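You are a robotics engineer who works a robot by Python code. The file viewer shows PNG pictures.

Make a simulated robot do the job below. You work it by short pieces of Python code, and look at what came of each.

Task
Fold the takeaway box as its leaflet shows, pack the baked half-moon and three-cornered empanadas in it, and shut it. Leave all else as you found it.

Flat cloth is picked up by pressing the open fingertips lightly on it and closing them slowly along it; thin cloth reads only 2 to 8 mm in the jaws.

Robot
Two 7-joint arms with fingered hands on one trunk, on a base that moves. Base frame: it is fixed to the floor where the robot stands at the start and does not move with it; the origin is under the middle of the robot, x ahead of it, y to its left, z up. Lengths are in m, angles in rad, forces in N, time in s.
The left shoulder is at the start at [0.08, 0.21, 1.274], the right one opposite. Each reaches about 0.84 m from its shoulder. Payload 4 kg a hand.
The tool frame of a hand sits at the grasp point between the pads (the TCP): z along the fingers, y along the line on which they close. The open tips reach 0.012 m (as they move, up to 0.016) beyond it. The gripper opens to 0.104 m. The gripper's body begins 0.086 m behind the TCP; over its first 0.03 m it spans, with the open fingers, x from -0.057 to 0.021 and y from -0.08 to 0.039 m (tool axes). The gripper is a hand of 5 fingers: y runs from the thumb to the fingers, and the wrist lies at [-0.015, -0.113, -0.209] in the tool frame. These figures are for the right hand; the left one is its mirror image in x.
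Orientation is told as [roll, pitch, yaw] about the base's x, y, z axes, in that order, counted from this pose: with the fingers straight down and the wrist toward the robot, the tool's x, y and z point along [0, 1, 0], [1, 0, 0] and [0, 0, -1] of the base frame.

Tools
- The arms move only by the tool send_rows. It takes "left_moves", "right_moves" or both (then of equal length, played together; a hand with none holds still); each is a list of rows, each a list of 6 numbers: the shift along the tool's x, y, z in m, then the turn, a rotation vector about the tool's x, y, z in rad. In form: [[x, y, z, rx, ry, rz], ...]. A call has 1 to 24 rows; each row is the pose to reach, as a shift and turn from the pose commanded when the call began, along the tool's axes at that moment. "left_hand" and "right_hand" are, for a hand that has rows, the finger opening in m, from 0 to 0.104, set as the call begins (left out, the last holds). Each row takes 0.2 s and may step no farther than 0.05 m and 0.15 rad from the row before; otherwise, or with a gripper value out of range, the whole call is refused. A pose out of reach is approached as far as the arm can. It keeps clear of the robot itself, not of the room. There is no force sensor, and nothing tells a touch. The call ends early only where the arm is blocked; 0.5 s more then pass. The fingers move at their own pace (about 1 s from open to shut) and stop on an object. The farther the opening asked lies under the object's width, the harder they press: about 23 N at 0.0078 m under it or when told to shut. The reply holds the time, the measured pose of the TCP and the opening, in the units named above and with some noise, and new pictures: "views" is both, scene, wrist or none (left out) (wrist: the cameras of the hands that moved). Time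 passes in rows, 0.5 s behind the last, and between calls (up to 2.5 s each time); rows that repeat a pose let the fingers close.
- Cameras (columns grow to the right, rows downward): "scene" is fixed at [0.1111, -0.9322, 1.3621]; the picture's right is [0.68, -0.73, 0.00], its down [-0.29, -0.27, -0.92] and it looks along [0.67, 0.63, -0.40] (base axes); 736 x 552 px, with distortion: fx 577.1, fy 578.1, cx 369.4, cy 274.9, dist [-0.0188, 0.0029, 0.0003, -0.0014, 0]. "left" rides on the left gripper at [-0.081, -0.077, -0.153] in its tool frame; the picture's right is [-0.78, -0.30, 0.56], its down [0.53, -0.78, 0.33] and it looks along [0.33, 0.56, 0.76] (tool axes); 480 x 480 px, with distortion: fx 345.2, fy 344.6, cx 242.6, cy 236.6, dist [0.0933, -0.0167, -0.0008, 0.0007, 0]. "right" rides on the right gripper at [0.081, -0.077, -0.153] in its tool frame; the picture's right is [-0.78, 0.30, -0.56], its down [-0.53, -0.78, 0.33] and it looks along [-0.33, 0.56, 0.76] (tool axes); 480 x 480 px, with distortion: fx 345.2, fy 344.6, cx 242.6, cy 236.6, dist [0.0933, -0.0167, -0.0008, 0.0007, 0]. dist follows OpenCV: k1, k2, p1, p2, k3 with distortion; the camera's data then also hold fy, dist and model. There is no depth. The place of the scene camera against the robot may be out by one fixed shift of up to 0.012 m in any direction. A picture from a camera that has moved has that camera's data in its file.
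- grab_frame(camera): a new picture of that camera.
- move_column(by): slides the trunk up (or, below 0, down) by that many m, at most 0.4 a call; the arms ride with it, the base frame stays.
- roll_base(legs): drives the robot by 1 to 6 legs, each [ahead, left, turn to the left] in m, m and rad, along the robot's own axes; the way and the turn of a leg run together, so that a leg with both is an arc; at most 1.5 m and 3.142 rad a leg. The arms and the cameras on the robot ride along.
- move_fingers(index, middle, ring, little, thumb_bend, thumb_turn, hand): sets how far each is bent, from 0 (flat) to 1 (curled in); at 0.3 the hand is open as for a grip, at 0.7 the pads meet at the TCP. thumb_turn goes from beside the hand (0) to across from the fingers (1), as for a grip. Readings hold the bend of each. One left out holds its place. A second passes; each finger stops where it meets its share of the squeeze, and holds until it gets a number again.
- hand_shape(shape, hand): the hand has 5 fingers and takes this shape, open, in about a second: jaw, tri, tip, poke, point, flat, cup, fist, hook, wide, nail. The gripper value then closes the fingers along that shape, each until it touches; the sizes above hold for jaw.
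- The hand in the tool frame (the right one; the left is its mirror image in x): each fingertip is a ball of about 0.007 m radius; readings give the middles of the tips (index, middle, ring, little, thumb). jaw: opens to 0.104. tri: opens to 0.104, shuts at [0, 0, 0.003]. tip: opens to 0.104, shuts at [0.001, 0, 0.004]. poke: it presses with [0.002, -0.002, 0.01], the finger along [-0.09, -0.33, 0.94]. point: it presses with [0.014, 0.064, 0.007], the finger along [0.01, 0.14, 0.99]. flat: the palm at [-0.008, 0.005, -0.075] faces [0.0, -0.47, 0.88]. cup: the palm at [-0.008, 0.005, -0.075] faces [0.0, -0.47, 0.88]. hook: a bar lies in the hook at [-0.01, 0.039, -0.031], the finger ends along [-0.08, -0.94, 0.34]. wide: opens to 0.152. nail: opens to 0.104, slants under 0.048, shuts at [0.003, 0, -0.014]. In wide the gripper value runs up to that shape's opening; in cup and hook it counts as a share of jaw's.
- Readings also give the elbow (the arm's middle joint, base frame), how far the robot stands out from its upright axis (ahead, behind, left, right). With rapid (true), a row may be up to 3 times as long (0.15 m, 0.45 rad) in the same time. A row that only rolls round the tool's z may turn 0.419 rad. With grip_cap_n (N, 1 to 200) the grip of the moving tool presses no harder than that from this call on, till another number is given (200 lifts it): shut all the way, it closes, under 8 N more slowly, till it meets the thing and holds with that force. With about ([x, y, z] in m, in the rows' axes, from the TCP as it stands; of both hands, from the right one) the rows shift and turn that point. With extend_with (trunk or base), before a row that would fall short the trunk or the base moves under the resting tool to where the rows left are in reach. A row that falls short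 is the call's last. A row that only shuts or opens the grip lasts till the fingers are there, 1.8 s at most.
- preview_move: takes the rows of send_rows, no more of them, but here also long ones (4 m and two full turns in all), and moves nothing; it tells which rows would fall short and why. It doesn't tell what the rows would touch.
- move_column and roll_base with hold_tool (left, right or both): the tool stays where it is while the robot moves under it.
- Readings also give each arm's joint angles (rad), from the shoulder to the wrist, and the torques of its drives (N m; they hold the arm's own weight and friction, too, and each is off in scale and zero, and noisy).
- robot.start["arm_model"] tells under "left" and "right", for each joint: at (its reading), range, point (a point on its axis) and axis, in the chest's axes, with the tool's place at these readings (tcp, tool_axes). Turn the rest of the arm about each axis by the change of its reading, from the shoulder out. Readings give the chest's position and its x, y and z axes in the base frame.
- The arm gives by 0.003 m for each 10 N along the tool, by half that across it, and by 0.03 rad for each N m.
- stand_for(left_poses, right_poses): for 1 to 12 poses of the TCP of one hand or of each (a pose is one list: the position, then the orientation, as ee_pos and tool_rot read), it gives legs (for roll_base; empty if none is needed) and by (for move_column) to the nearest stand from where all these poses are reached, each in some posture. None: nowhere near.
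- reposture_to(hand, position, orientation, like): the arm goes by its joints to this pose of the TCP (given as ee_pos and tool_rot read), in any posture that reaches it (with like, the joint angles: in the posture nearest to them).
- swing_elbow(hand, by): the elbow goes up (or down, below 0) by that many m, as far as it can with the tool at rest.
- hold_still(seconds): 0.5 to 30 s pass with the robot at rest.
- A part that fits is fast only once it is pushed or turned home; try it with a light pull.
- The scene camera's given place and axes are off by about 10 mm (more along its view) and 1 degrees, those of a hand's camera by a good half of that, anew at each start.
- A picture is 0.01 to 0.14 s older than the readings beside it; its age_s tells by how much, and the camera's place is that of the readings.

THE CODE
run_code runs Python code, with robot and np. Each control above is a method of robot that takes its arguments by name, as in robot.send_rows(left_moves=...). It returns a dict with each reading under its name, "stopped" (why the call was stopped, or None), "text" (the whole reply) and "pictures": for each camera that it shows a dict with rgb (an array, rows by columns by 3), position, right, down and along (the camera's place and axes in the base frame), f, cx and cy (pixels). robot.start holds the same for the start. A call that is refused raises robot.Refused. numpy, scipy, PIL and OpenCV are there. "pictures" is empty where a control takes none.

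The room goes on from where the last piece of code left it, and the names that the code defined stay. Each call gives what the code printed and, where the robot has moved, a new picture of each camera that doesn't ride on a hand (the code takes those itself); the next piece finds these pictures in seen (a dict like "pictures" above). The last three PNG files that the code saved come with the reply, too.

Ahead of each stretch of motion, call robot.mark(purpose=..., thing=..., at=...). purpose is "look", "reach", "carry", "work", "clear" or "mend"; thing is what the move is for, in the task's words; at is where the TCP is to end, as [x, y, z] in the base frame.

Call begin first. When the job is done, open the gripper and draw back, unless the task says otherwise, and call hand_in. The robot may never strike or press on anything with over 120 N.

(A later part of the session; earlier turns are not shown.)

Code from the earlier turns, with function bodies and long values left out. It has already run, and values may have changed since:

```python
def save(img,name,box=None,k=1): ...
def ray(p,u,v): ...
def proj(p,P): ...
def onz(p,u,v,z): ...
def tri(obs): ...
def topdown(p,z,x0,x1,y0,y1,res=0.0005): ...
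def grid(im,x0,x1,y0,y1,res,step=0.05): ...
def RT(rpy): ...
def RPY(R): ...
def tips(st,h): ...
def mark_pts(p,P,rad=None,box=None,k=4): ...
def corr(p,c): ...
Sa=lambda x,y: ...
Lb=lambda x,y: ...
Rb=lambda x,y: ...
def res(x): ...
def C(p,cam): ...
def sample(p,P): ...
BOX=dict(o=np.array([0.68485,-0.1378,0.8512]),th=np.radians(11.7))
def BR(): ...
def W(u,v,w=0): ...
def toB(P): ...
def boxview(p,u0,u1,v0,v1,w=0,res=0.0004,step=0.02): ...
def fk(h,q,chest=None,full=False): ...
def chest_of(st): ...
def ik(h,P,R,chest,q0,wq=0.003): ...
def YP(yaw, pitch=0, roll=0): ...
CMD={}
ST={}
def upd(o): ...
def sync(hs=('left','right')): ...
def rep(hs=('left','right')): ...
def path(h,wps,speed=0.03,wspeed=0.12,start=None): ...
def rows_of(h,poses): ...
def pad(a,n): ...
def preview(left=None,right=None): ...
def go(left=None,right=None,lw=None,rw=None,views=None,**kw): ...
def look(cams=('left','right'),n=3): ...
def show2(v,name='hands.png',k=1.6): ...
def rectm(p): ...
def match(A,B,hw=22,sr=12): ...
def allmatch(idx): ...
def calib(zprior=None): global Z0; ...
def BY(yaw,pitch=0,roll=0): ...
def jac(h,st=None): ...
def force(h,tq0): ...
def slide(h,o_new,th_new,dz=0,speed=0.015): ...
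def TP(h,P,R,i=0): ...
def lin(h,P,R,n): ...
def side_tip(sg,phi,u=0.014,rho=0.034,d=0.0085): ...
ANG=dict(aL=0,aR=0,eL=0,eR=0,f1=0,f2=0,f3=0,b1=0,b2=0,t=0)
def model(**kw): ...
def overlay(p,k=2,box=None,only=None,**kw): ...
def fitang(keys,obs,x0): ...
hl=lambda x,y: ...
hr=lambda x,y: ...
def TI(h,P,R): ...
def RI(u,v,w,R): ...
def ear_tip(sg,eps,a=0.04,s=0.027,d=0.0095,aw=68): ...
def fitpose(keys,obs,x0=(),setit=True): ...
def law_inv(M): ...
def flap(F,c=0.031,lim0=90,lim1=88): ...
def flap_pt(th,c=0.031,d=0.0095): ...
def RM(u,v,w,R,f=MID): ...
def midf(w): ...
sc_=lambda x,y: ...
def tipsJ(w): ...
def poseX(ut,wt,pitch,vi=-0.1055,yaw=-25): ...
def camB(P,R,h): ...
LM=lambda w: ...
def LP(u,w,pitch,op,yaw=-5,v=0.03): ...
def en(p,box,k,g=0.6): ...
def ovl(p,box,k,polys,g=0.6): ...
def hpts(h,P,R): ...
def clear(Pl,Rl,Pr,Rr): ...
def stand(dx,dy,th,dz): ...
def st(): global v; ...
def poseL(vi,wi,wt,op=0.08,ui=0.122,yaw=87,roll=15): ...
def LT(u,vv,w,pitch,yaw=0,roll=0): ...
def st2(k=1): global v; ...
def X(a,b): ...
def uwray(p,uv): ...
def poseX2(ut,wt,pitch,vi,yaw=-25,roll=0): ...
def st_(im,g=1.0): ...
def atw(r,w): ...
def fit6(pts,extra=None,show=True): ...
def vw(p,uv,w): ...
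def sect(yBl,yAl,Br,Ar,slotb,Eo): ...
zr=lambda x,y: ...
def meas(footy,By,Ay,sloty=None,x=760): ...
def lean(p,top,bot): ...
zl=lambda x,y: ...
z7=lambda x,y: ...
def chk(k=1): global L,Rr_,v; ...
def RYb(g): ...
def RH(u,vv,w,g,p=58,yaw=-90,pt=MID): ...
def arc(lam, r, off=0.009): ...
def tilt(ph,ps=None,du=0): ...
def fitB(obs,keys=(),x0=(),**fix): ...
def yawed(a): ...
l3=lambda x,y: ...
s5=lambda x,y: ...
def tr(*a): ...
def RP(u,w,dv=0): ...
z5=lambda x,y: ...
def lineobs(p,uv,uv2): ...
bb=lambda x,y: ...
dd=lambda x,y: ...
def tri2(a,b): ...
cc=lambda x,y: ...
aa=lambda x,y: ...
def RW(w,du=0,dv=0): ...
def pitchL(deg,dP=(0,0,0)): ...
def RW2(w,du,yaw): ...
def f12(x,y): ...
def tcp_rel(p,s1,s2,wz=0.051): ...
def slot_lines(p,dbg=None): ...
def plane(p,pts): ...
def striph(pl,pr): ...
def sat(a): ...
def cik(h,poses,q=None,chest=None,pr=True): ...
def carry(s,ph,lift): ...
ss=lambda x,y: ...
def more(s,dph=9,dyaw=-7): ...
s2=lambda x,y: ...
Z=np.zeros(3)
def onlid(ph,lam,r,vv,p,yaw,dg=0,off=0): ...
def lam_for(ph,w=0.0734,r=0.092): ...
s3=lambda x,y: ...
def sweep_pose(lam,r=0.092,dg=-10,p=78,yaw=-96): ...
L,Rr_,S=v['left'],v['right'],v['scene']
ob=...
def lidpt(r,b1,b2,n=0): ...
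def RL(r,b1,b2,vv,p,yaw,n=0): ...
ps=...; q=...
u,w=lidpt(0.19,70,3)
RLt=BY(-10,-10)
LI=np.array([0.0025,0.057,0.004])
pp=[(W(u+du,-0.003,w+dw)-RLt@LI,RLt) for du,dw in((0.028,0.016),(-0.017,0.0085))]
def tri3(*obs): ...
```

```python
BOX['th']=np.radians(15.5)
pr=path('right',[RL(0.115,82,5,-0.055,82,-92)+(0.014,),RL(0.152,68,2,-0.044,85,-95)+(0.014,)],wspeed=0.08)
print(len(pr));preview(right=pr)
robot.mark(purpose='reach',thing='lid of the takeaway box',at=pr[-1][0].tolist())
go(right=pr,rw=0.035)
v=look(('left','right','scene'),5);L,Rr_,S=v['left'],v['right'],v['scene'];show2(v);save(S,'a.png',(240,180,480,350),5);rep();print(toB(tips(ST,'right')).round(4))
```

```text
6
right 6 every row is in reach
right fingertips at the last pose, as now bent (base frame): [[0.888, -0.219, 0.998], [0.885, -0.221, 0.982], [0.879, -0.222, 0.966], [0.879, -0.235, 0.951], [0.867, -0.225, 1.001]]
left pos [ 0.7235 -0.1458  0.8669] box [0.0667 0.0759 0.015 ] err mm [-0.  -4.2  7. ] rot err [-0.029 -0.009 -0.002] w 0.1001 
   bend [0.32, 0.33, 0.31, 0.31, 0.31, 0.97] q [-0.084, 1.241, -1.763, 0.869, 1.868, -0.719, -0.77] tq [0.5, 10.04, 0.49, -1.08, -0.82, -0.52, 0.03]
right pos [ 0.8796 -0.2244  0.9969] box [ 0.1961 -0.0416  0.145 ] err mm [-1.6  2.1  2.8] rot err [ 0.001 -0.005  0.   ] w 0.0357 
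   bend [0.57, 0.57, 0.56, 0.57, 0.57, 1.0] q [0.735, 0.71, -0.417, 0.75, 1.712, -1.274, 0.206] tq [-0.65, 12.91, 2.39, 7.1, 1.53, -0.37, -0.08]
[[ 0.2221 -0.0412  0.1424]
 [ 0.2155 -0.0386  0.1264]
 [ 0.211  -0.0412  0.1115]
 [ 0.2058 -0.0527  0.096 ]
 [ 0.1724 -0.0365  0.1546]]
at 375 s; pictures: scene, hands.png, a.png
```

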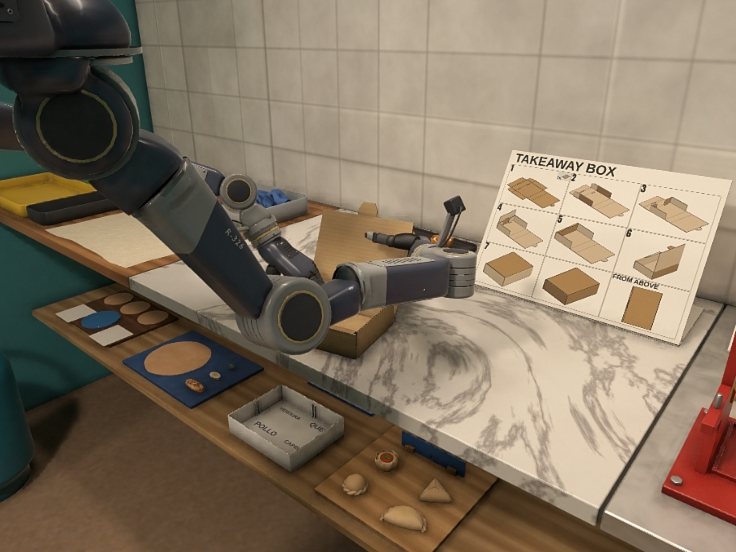

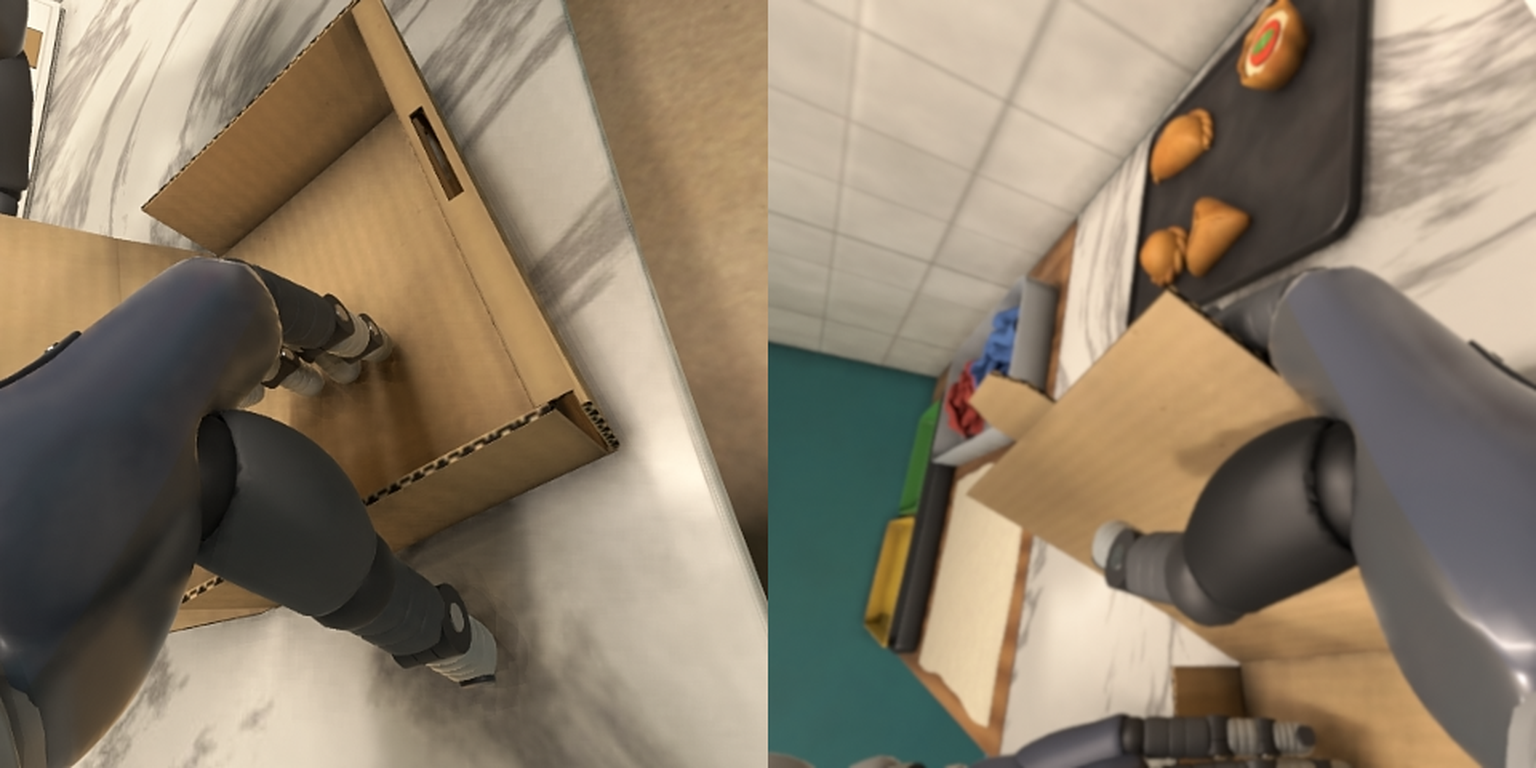

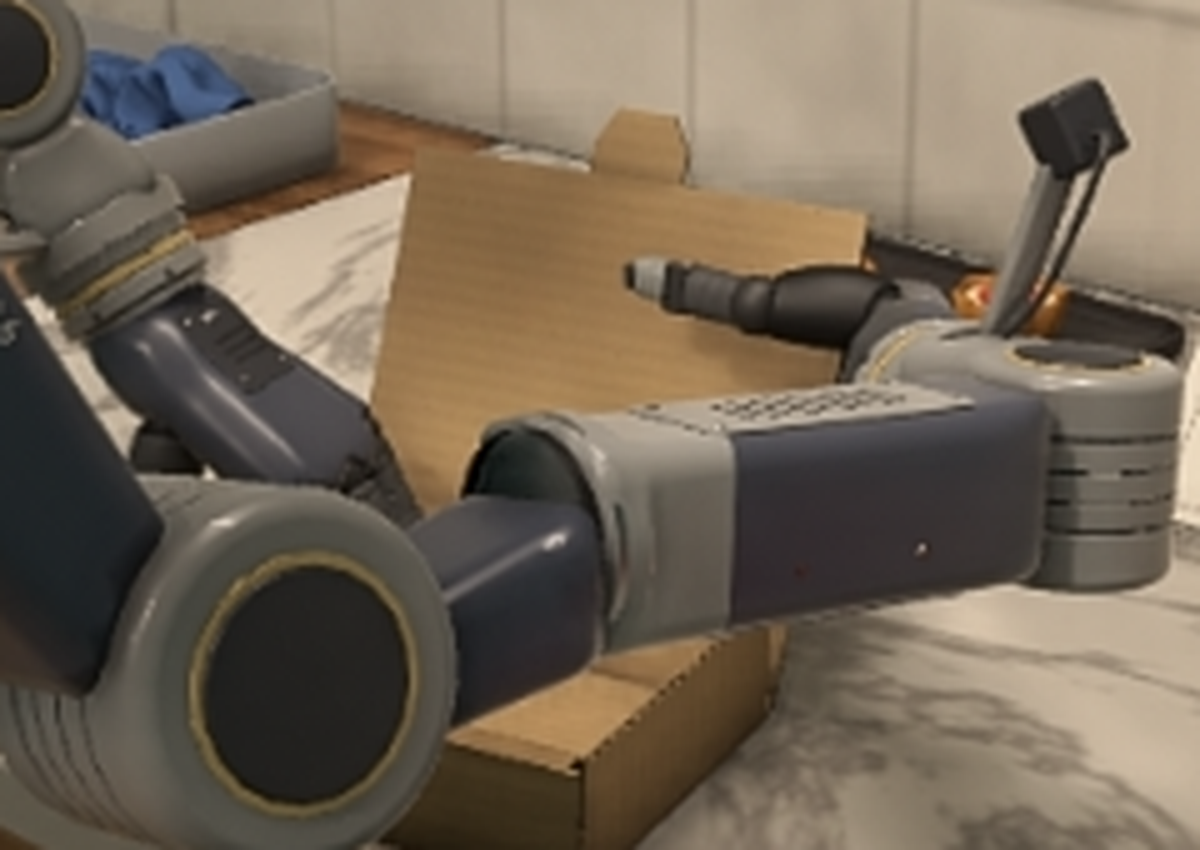

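```python
s4=lambda x,y:(240+x/5-.5,180+y/5-.5)
for a in (((Rr_,hr(1170,291)),(S,s4(868,214))),((Rr_,hr(968,495)),(S,s4(417,148)))):
    P,e=tri3(*a);print(toB(P).round(4),e)
Rp=RL(0.152,64,1,-0.044,86,-95);print(toB(Rp[0]),toB(CMD['right'][0]))
robot.mark(purpose='reach',thing='lid of the takeaway box',at=Rp[0].tolist())
go(right=path('right',[Rp+(0.005,)])+[Rp]*2,rw=0.0,grip_cap_n=200)
u,w=lidpt(0.186,64,1);K=np.array([u,0,w]);print(K)
RLt=BY(-10,-5);LI=np.array([0.0025,0.057,0.004])
hovL=(W(u+0.012,-0.003,w+0.055)-RLt@LI,RLt)
pl=path('left',[(W(0.063,0.08,0.05),BY(-88,3),0.02),(W(0.07,0.085,0.14),BY(-62,0),0.03),(W(0.11,0.05,0.215),BY(-30,-3),0.03),hovL+(0.02,)],wspeed=0.13)
print(len(pl),min(clear(*p,*Rp) for p in pl));preview(pl)
FL=np.array([[-0.006,0.057,0.003],[0.011,0.057,0.004],[0.028,0.058,0],[0.043,0.055,-0.019],[0,-0.058,0.002],[0.02,0.068,-0.035],[0.05,0.03,-0.08]])
def lidgap(P,R):
    Q=toB(P+FL@R.T);l=np.radians(65);e=(Q[:,0]-0.1435)*np.cos(l)+Q[:,2]*np.sin(l);n=-(Q[:,0]-0.1435)*np.sin(l)+Q[:,2]*np.cos(l)
    return np.hypot(np.maximum(e-0.213,0),n).min().round(3)
print([lidgap(*p) for p in pl])
```

```text
[ 0.2199 -0.1033  0.1716] [[-1.8, -0.0], [0.4, 0.7]]
[0.2234 0.094  0.1696] [[-0.7, -0.2], [0.0, 0.6]]
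[ 0.2085 -0.044   0.1374] [ 0.1971 -0.044   0.1422]
[0.2229 0.     0.1682]
15 (np.float64(0.116), 4, 5)
left 15 every row is in reach
left fingertips at the last pose, as now bent (base frame): [[0.904, -0.186, 1.076], [0.904, -0.169, 1.076], [0.904, -0.152, 1.08], [0.898, -0.137, 1.099], [0.791, -0.191, 1.068]]
[np.float64(0.047), np.float64(0.058), np.float64(0.063), np.float64(0.067), np.float64(0.072), np.float64(0.076), np.float64(0.078), np.float64(0.079), np.float64(0.075), np.float64(0.069), np.float64(0.061), np.float64(0.051), np.float64(0.041), np.float64(0.033), np.float64(0.03)]
at 377 s; pictures: scene
```

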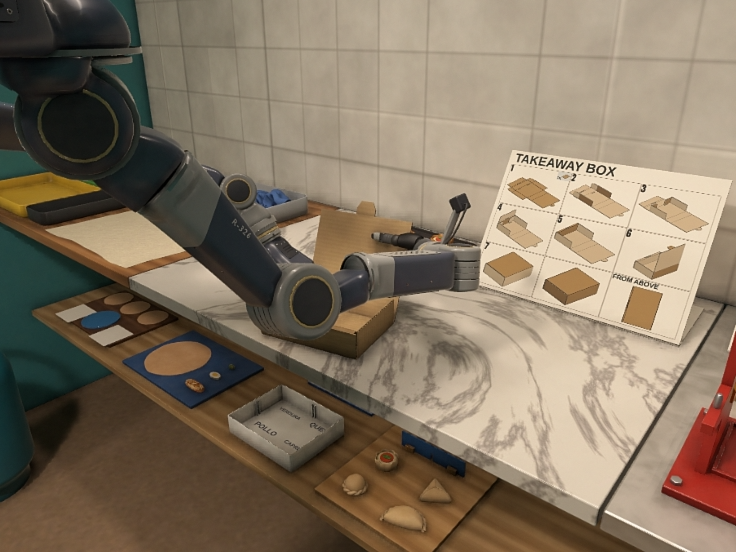

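```python
robot.mark(purpose='reach',thing='lid tab of the takeaway box',at=hovL[0].tolist())
go(left=pl)
v=look(('left','right','scene'),5);L,Rr_,S=v['left'],v['right'],v['scene'];show2(v);save(S,'a.png',(280,150,480,290),6);rep();print(toB(tips(ST,'left')).round(4),toB(tips(ST,'right')).round(4))
```

```text
left pos [ 0.8487 -0.1864  1.075 ] box [0.1765 0.0033 0.2231] err mm [-1.3 -1.6  0.9] rot err [-0.003  0.003  0.001] w 0.1012 
   bend [0.32, 0.32, 0.31, 0.31, 0.31, 0.97] q [-0.499, 1.74, -2.079, 0.661, 1.417, -1.004, 1.143] tq [-0.13, 17.89, 2.41, -3.03, -0.81, 0.55, 0.06]
right pos [ 0.8907 -0.22    0.9898] box [ 0.208  -0.0403  0.1379] err mm [-1.5  3.4  0.5] rot err [ 0.001 -0.006  0.001] w 0.0002 
   bend [0.69, 0.71, 0.71, 0.54, 0.69, 1.0] q [0.707, 0.77, -0.431, 0.679, 1.693, -1.281, 0.274] tq [-0.54, 13.84, 2.52, 6.26, 1.47, -0.2, -0.17]
[[ 0.2294 -0.0127  0.2233]
 [ 0.2345  0.0043  0.2244]
 [ 0.2382  0.0203  0.2273]
 [ 0.2369  0.0361  0.2473]
 [ 0.12    0.0132  0.2165]] [[ 0.2146 -0.0354  0.1418]
 [ 0.2064 -0.0369  0.1266]
 [ 0.1987 -0.0395  0.1113]
 [ 0.217  -0.0498  0.0857]
 [ 0.2012 -0.0377  0.1421]]
at 380 s; pictures: scene, hands.png, a.png
```

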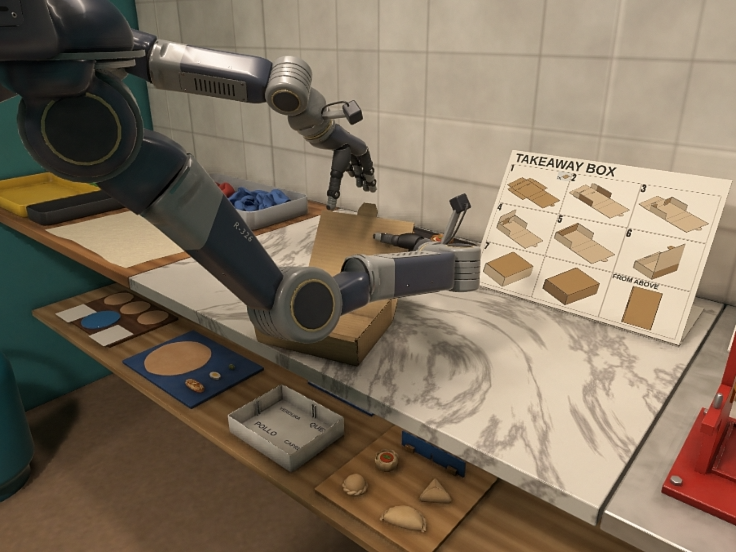

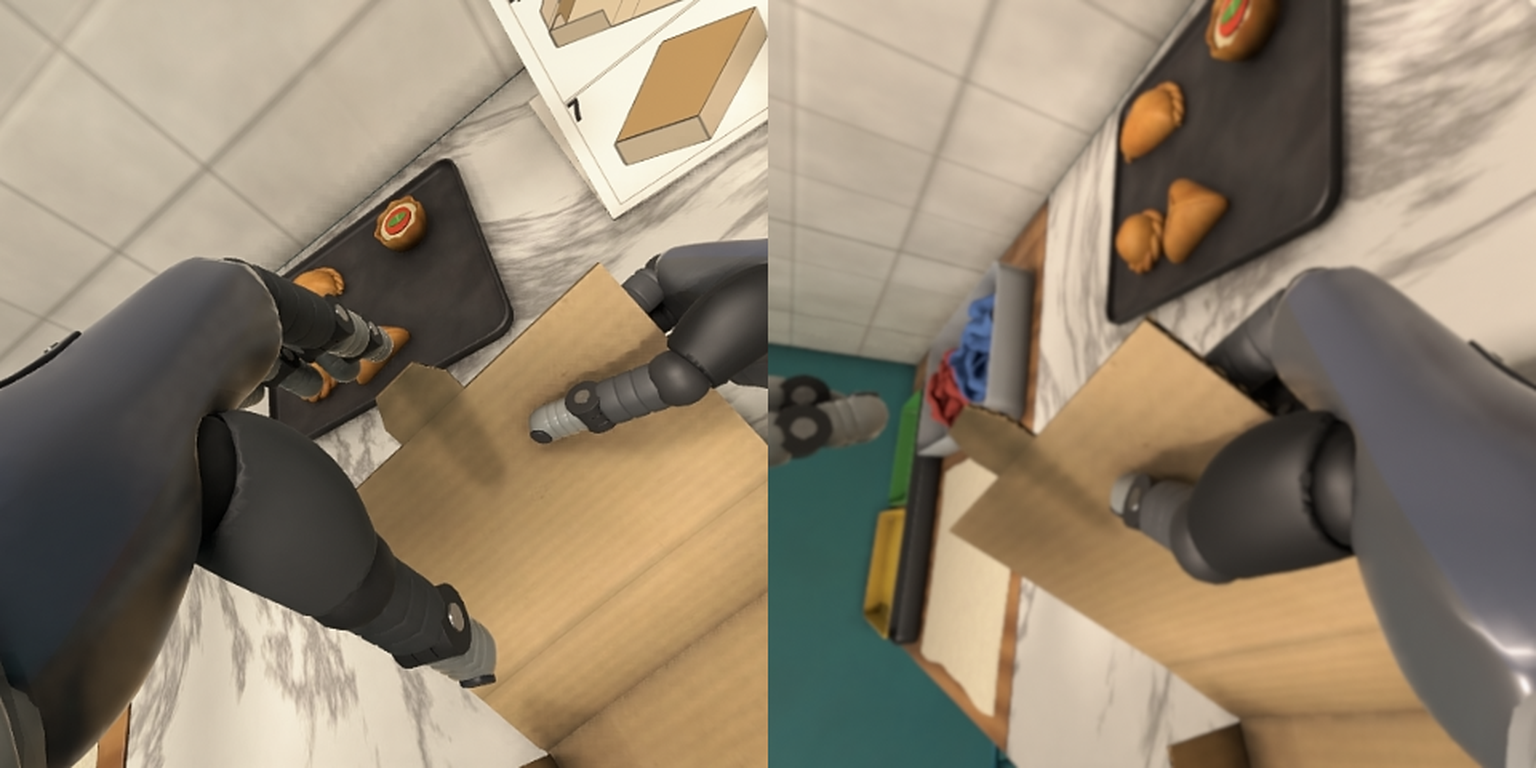

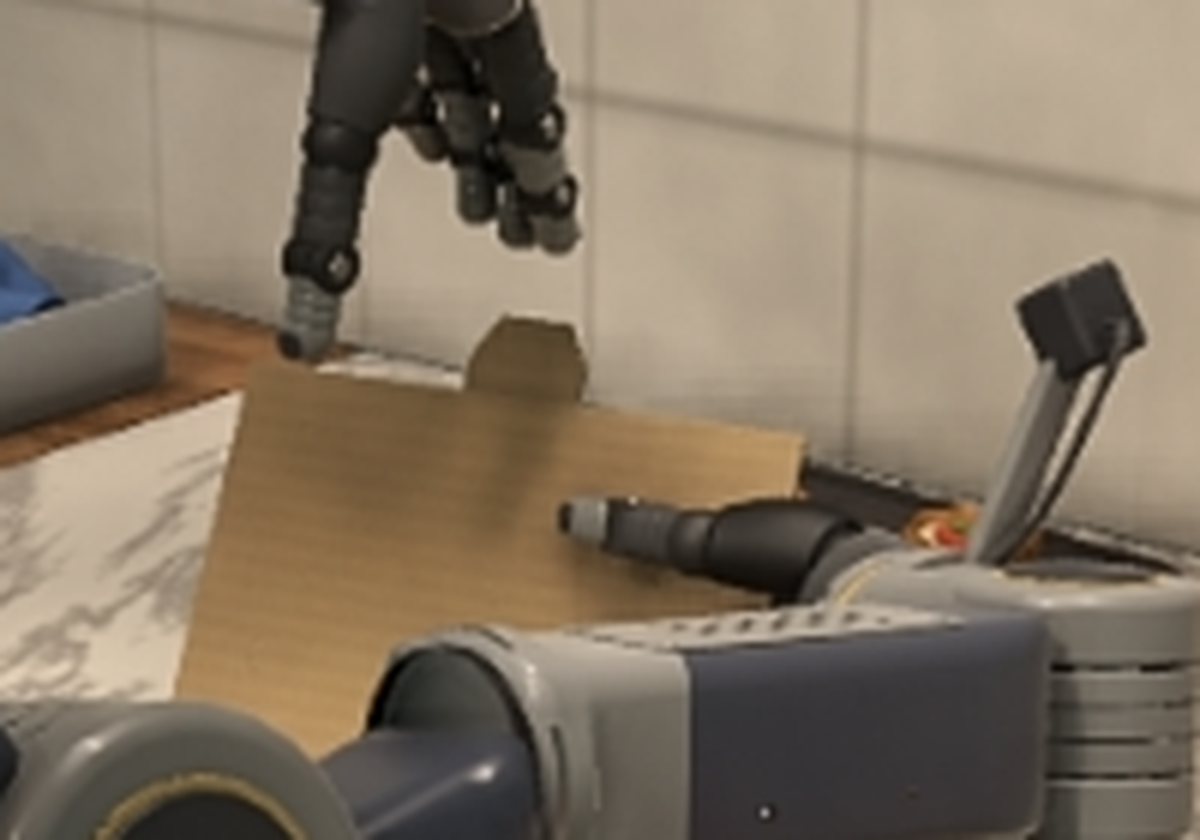

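```python
s6=lambda x,y:(280+x/6-.5,150+y/6-.5)
pts={'lidR':((L,hl(599,263)),(Rr_,hr(1146,321)),(S,s6(806,437))),'lidL':((Rr_,hr(950,527)),(S,s6(248,364))),
 'rootR':((L,hl(464,387)),(Rr_,hr(1036,436)),(S,s6(582,402))),'rootL':((L,hl(401,444)),(Rr_,hr(1001,475)),(S,s6(463,391))),
 'tipR':((L,hl(413,362)),(Rr_,hr(967,407)),(S,s6(570,323))),'tipL':((L,hl(376,398)),(Rr_,hr(949,432)),(S,s6(503,316))),
 'b1L':((L,hl(552,753)),(Rr_,hr(1238,718))),'b2L':((L,hl(485,697)),(Rr_,hr(1167,665)))}
Q={}
for k,a in pts.items():
    P,e=tri3(*a);Q[k]=P;print(k,toB(P).round(4),e)
print('front R',toB(onz(C(S,'scene'),358.5,366,0.85)),onz(C(S,'scene'),358.5,366,0.85))
print('idx px',proj(C(Rr_,'right'),tips(ST,'left')[0])[0]*1.6+[768,0],proj(C(S,'scene'),tips(ST,'left')[0])[0]*6-np.array([280,150])*6)
```

```text
lidR [ 0.2278 -0.0994  0.1693] [[1.7, 1.2], [-2.5, -4.0], [-0.6, 0.4]]
lidL [0.2188 0.0961 0.1688] [[-0.4, -0.1], [0.0, 0.3]]
rootR [ 0.2249 -0.0222  0.1699] [[1.8, 0.3], [-2.4, -2.6], [-1.1, 0.7]]
rootL [0.2236 0.019  0.1691] [[1.9, 1.5], [-2.0, -2.7], [-0.6, 0.2]]
tipR [ 0.2372 -0.0131  0.1918] [[1.4, 1.4], [-2.6, -2.8], [-0.4, 0.6]]
tipL [0.2365 0.0108 0.1917] [[1.3, 1.1], [-1.8, -2.1], [-0.5, 0.3]]
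b1L [0.116  0.0876 0.0116] [[0.3, 0.3], [-0.2, -0.4]]
b2L [0.1458 0.0907 0.0523] [[1.0, 1.1], [-0.6, -1.3]]
front R [-0.0145 -0.112  -0.0019] [ 0.6955 -0.3485  0.85  ]
idx px [855.8002 412.7218] [551.9847 232.4915]
at 380 s; pictures: none, as the robot has not moved
```

```python
K=toB((Q['rootR']+Q['rootL'])/2);RLt=BY(-2,-3)
def TF(du,dw,dv=-0.002): return (W(K[0]+du,K[1]+dv,K[2]+dw+0.001)-RLt@LI,RLt)
pl=path('left',[TF(0.033,0.034)+(0.014,),TF(0.028,0.015)+(0.01,),TF(0.012,0.015)+(0.007,),TF(-0.002,0.018)+(0.006,),TF(-0.012,0.0145)+(0.005,)])
print(len(pl));preview(pl)
robot.mark(purpose='work',thing='lid tab of the takeaway box',at=pl[-1][0].tolist())
go(left=pl)
v=look(('left','right','scene'),5);L,Rr_,S=v['left'],v['right'],v['scene'];show2(v);save(S,'a.png',(280,150,480,290),6);rep(['left']);print(toB(tips(ST,'left')).round(4)-K)
```

```text
11
left 11 every row is in reach
left fingertips at the last pose, as now bent (base frame): [[0.884, -0.193, 1.038], [0.882, -0.176, 1.038], [0.878, -0.159, 1.042], [0.872, -0.145, 1.06], [0.772, -0.213, 1.034]]
left pos [ 0.8284 -0.2009  1.0378] box [ 0.1531 -0.0052  0.1859] err mm [-1.6 -1.6 -0.1] rot err [-0.002 -0.002 -0.008] w 0.0999 
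   bend [0.31, 0.31, 0.31, 0.31, 0.31, 0.97] q [-0.581, 1.681, -2.122, 0.625, 1.4, -1.08, 1.319] tq [-0.57, 16.56, 2.28, -2.91, -0.51, 0.1, -0.05]
[[-0.0129 -0.0116  0.0159]
 [-0.0128  0.0051  0.0163]
 [-0.0122  0.0213  0.0189]
 [-0.0149  0.0367  0.039 ]
 [-0.1287 -0.0012  0.0115]]
at 384 s; pictures: scene, hands.png, a.png
```

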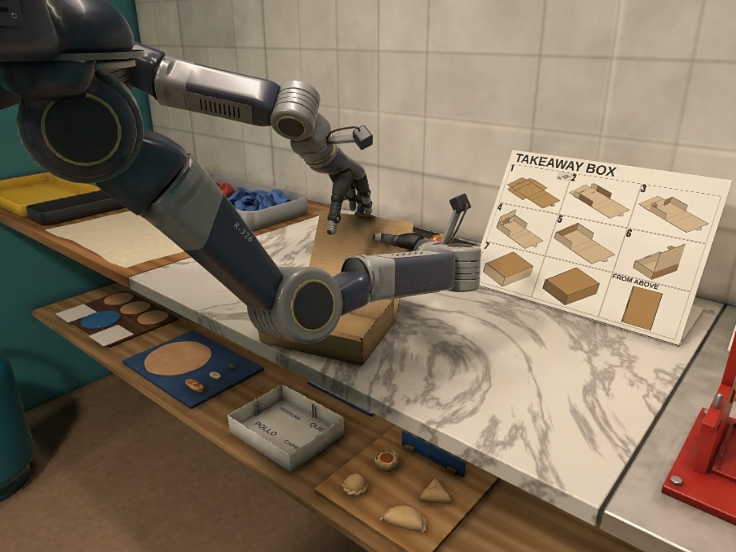

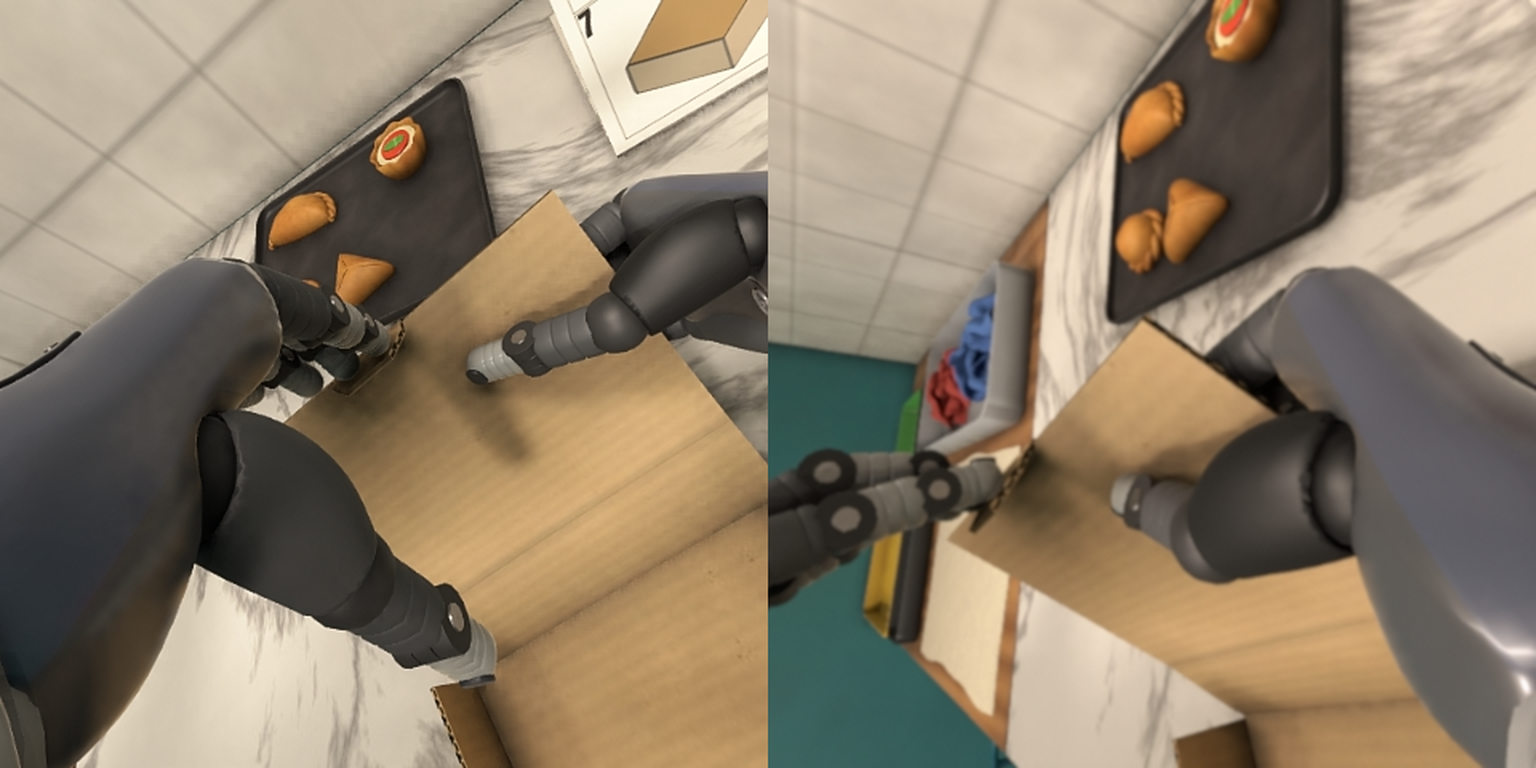

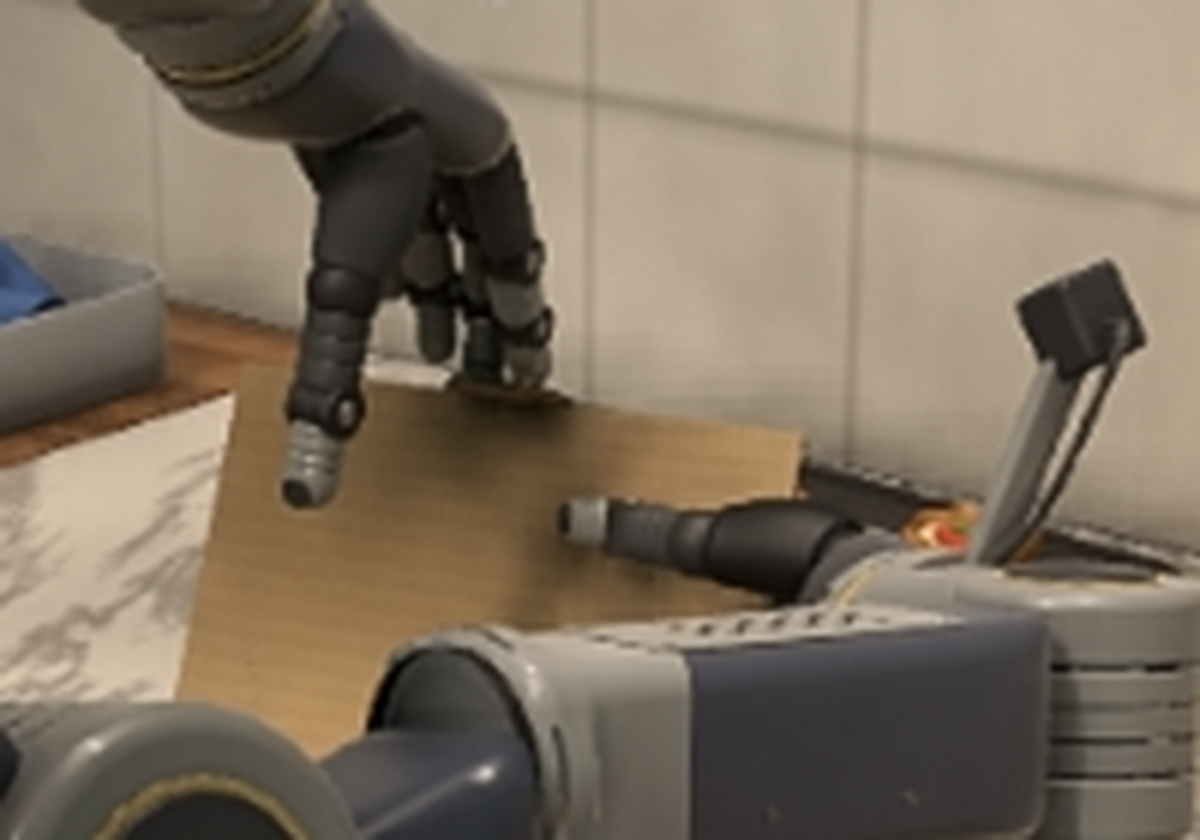

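```python
pl=[TF(-0.0145,0.011),TF(-0.0165,0.0075),TF(-0.0165,0.0075)]
go(left=pl)
v=look(('left','right','scene'),5);L,Rr_,S=v['left'],v['right'],v['scene']
def tabview(name='a.png'):
    save(np.hstack([st_(en(L,(190,170,290,270),6,0.7)),st_(en(Rr_,(100,250,200,350),6,0.7)),st_(en(S,(335,190,385,240),12,0.7))]),name)
tabview()
def tabpoly(K,ang,yaw=2.6):
    a=np.radians(ang);d=np.array([np.cos(a),0,np.sin(a)]);V=np.array([-np.sin(np.radians(yaw)),1,0])
    return np.array([W(*(K+s*d+t*V)) for s,t in((0,-.0205),(0.011,-.0205),(0.0256,-.012),(0.0256,.012),(0.011,.0205),(0,.0205))])
for ang in (160,175,190):
    print(ang,[((proj(C(p,p['cam']),tabpoly(K,ang)[[0,2,3]])+.5-o)*k+[x0,0]).round(0).tolist() for p,o,k,x0 in((L,(190,170),6,0),(Rr_,(100,250),6,600),(S,(335,190),12,1200))])
```

```text
160 [[[322.0, 133.0], [282.0, 294.0], [120.0, 428.0]], [[987.0, 117.0], [860.0, 395.0], [782.0, 470.0]], [[1691.0, 334.0], [1572.0, 315.0], [1434.0, 297.0]]]
175 [[[322.0, 133.0], [322.0, 328.0], [161.0, 459.0]], [[987.0, 117.0], [931.0, 413.0], [849.0, 485.0]], [[1691.0, 334.0], [1568.0, 358.0], [1430.0, 339.0]]]
190 [[[322.0, 133.0], [356.0, 350.0], [198.0, 477.0]], [[987.0, 117.0], [1002.0, 411.0], [915.0, 482.0]], [[1691.0, 334.0], [1569.0, 398.0], [1432.0, 379.0]]]
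at 385 s; pictures: scene, a.png
```

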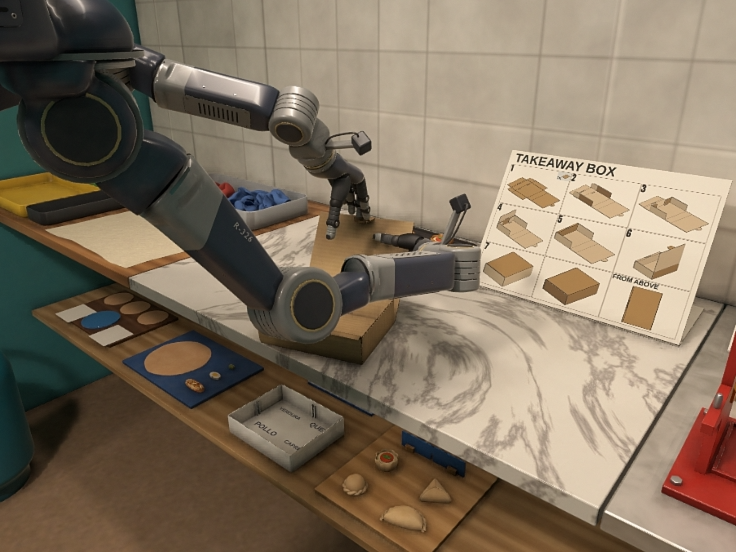

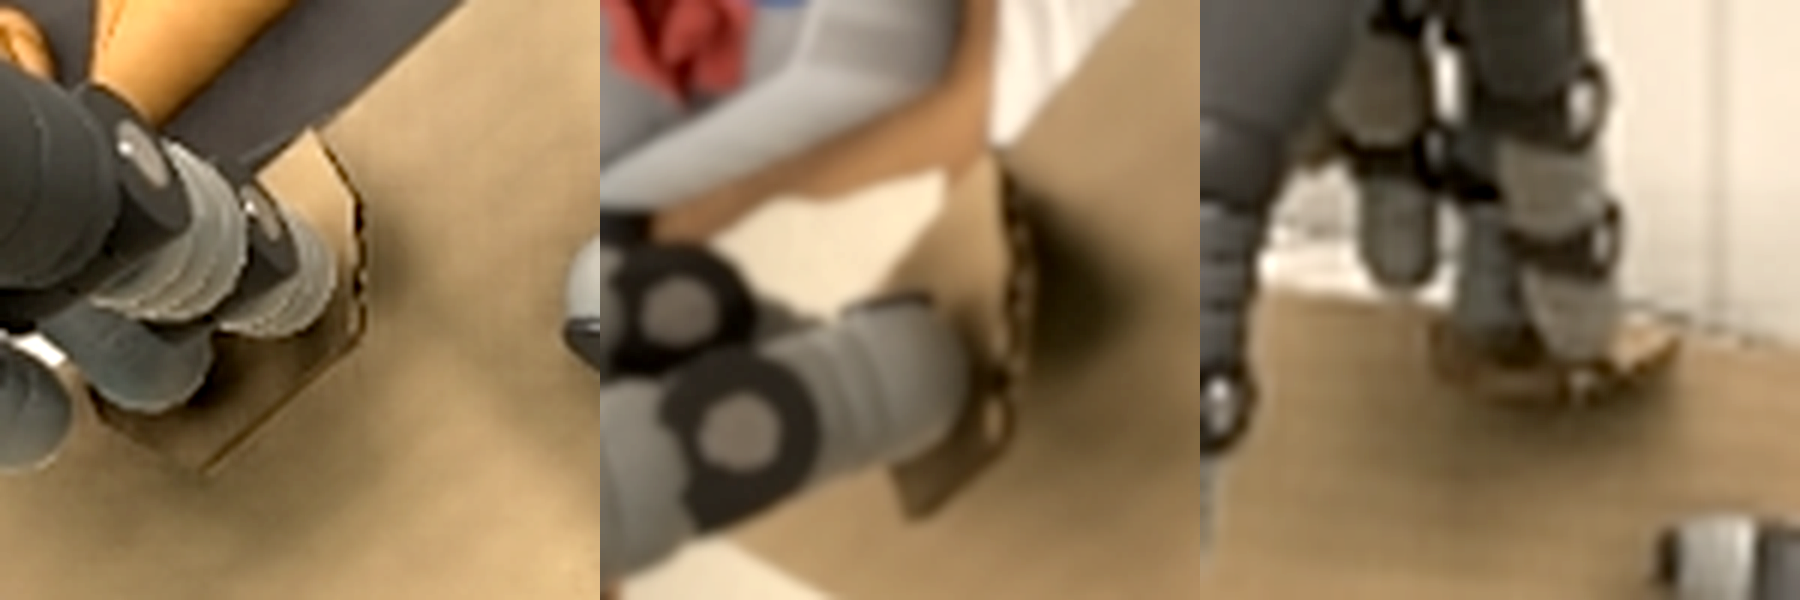

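```python
robot.mark(purpose='clear',thing='lid tab of the takeaway box',at=TF(-0.008,0.04)[0].tolist())
go(left=path('left',[TF(-0.012,0.018)+(0.008,),TF(-0.008,0.04)+(0.012,)]))
v=look(('left','right','scene'),6);L,Rr_,S=v['left'],v['right'],v['scene'];show2(v)
save(np.hstack([st_(en(L,(200,200,300,300),6,0.7)),st_(en(Rr_,(90,240,190,340),6,0.7)),st_(en(S,(335,190,385,240),12,0.7))]),'a.png')
for ang in (130,145,160):
    print(ang,[((proj(C(p,p['cam']),tabpoly(K,ang)[[0,2,3]])+.5-o)*k+[x0,0]).round(0).tolist() for p,o,k,x0 in((L,(200,200),6,0),(Rr_,(90,240),6,600),(S,(335,190),12,1200))])
```

```text
130 [[[429.0, 105.0], [334.0, 182.0], [180.0, 305.0]], [[1063.0, 190.0], [816.0, 381.0], [747.0, 463.0]], [[1691.0, 334.0], [1594.0, 236.0], [1456.0, 218.0]]]
145 [[[429.0, 105.0], [370.0, 226.0], [216.0, 348.0]], [[1063.0, 190.0], [871.0, 432.0], [797.0, 510.0]], [[1691.0, 334.0], [1581.0, 274.0], [1443.0, 255.0]]]
160 [[[429.0, 105.0], [406.0, 264.0], [252.0, 384.0]], [[1063.0, 190.0], [937.0, 468.0], [858.0, 542.0]], [[1691.0, 334.0], [1572.0, 315.0], [1434.0, 297.0]]]
at 386 s; pictures: scene, hands.png, a.png
```

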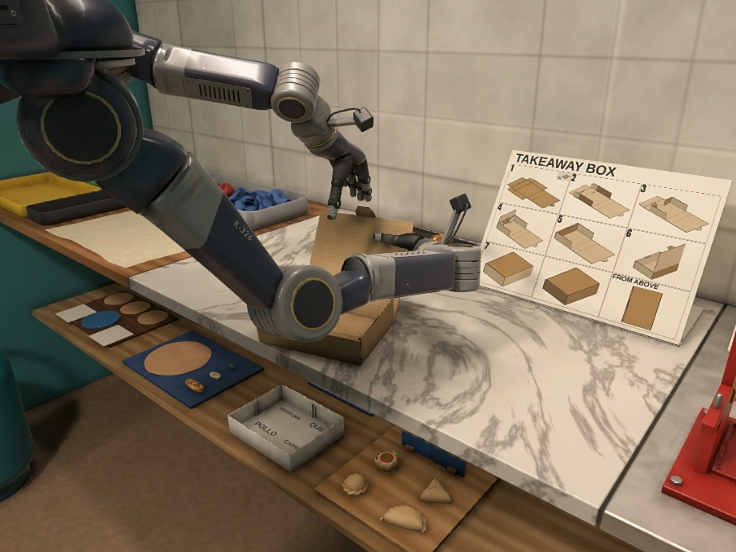

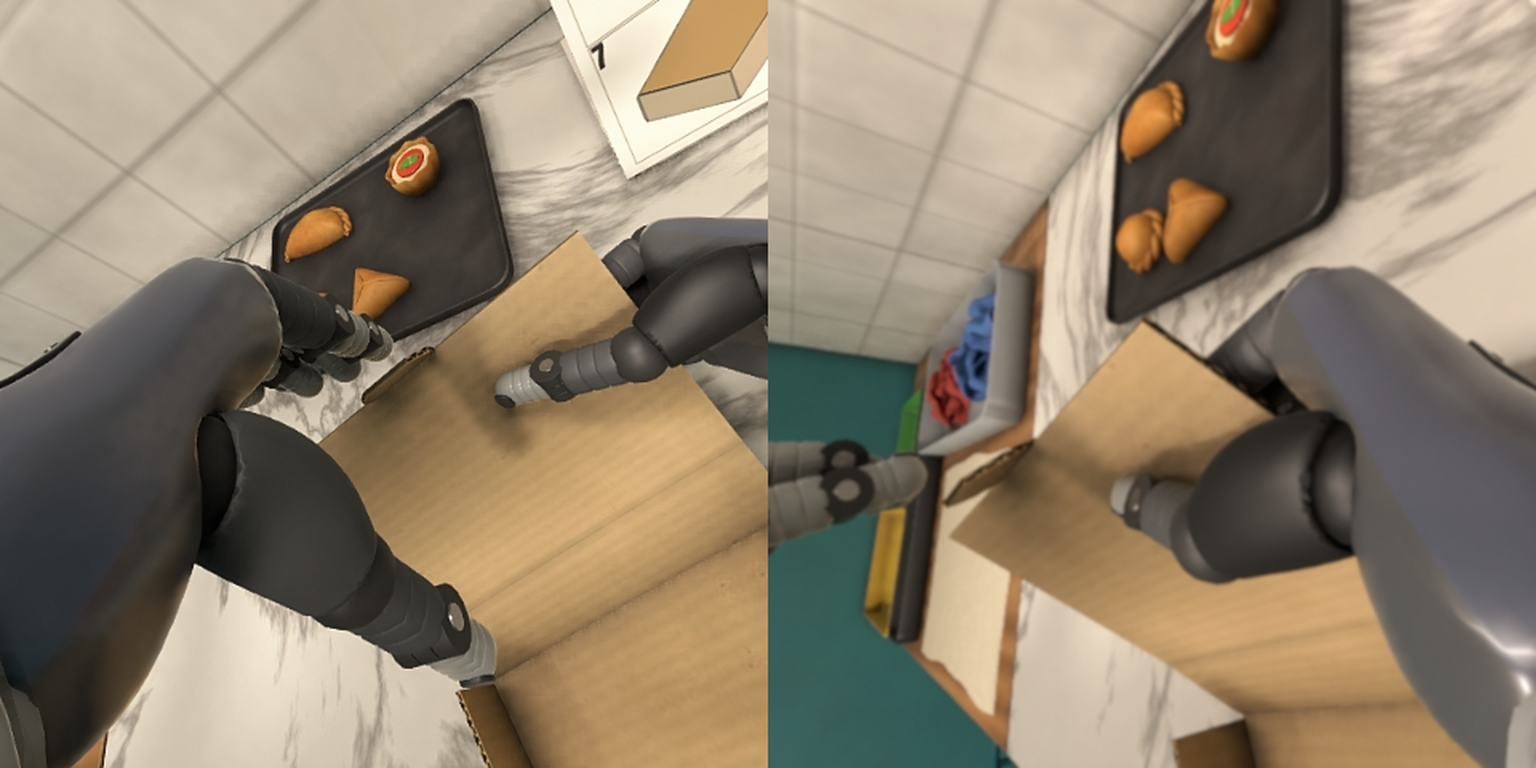

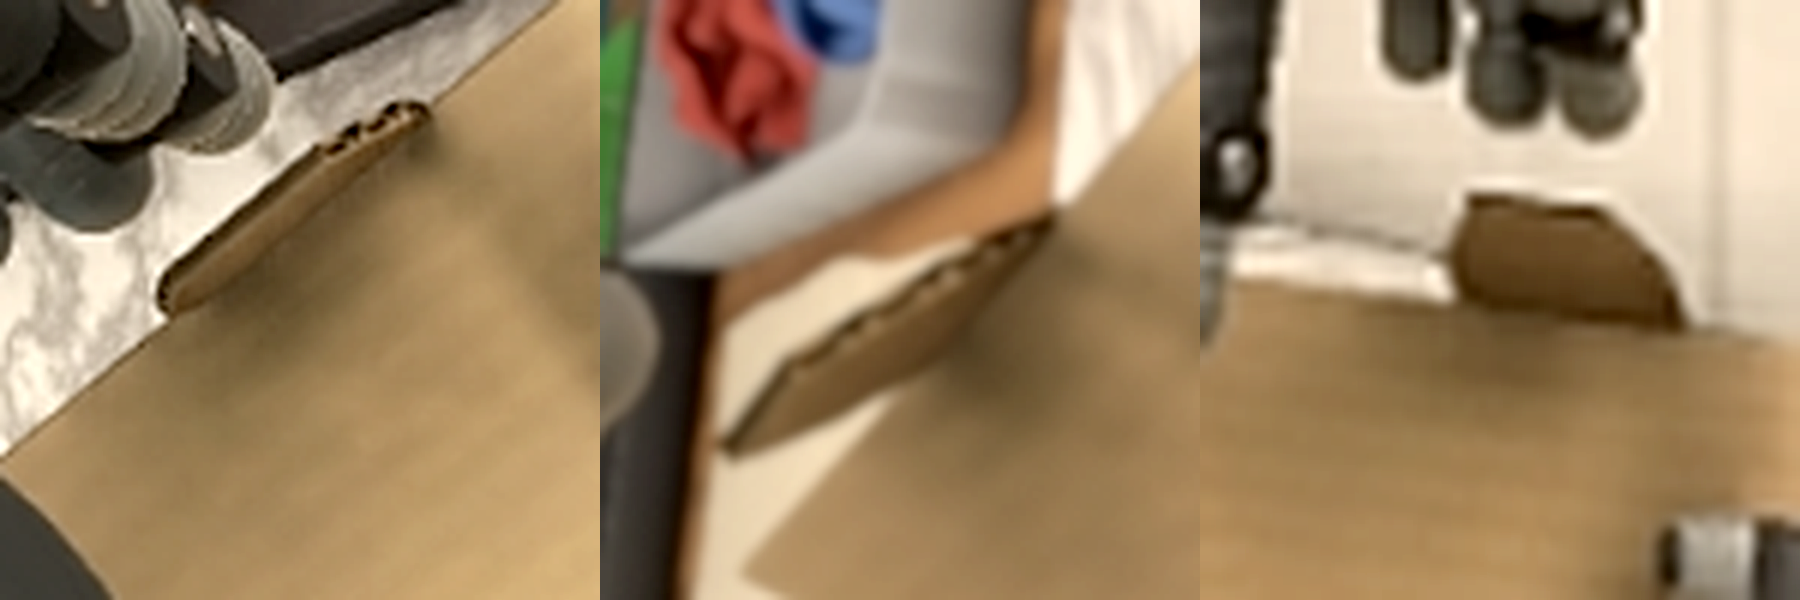

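```python
pl=path('left',[TF(-0.011,0.019)+(0.012,),TF(-0.0165,0.008)+(0.007,),TF(-0.019,-0.002)+(0.005,)])
robot.mark(purpose='work',thing='lid tab of the takeaway box',at=pl[-1][0].tolist())
go(left=pl)
o=upd(robot.hold_still(seconds=2.5))
v=look(('left','right','scene'),4);L,Rr_,S=v['left'],v['right'],v['scene'];tabview('b.png')
for ang in (200,215,230):
    print(ang,[((proj(C(p,p['cam']),tabpoly(K,ang)[[0,2,3]])+.5-o)*k+[x0,0]).round(0).tolist() for p,o,k,x0 in((L,(190,170),6,0),(Rr_,(100,250),6,600),(S,(335,190),12,1200))])
robot.mark(purpose='clear',thing='lid tab of the takeaway box',at=TF(-0.008,0.04)[0].tolist())
go(left=path('left',[TF(-0.0165,0.008)+(0.008,),TF(-0.012,0.018)+(0.01,),TF(-0.008,0.04)+(0.012,)]))
v=look(('left','right','scene'),6);L,Rr_,S=v['left'],v['right'],v['scene']
save(np.hstack([st_(en(L,(200,200,300,300),6,0.7)),st_(en(Rr_,(90,240,190,340),6,0.7)),st_(en(S,(335,190,385,240),12,0.7))]),'a.png')
for ang in (130,145,160):
    print(ang,[((proj(C(p,p['cam']),tabpoly(K,ang)[[0,2,3]])+.5-o)*k+[x0,0]).round(0).tolist() for p,o,k,x0 in((L,(200,200),6,0),(Rr_,(90,240),6,600),(S,(335,190),12,1200))])
```

```text
200 [[[283.0, 78.0], [336.0, 307.0], [177.0, 437.0]], [[1001.0, 132.0], [1060.0, 414.0], [970.0, 484.0]], [[1691.0, 334.0], [1573.0, 422.0], [1436.0, 403.0]]]
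215 [[[283.0, 78.0], [358.0, 309.0], [202.0, 436.0]], [[1001.0, 132.0], [1117.0, 383.0], [1025.0, 454.0]], [[1691.0, 334.0], [1582.0, 452.0], [1445.0, 433.0]]]
230 [[[283.0, 78.0], [370.0, 298.0], [218.0, 422.0]], [[1001.0, 132.0], [1162.0, 339.0], [1069.0, 412.0]], [[1691.0, 334.0], [1595.0, 474.0], [1459.0, 454.0]]]
130 [[[442.0, 119.0], [347.0, 197.0], [191.0, 321.0]], [[1064.0, 190.0], [817.0, 381.0], [747.0, 464.0]], [[1691.0, 334.0], [1594.0, 236.0], [1456.0, 218.0]]]
145 [[[442.0, 119.0], [383.0, 243.0], [227.0, 364.0]], [[1064.0, 190.0], [872.0, 433.0], [798.0, 511.0]], [[1691.0, 334.0], [1581.0, 274.0], [1443.0, 255.0]]]
160 [[[442.0, 119.0], [419.0, 281.0], [263.0, 400.0]], [[1064.0, 190.0], [938.0, 469.0], [859.0, 543.0]], [[1691.0, 334.0], [1572.0, 315.0], [1434.0, 297.0]]]
at 392 s; pictures: scene, b.png, a.png
```

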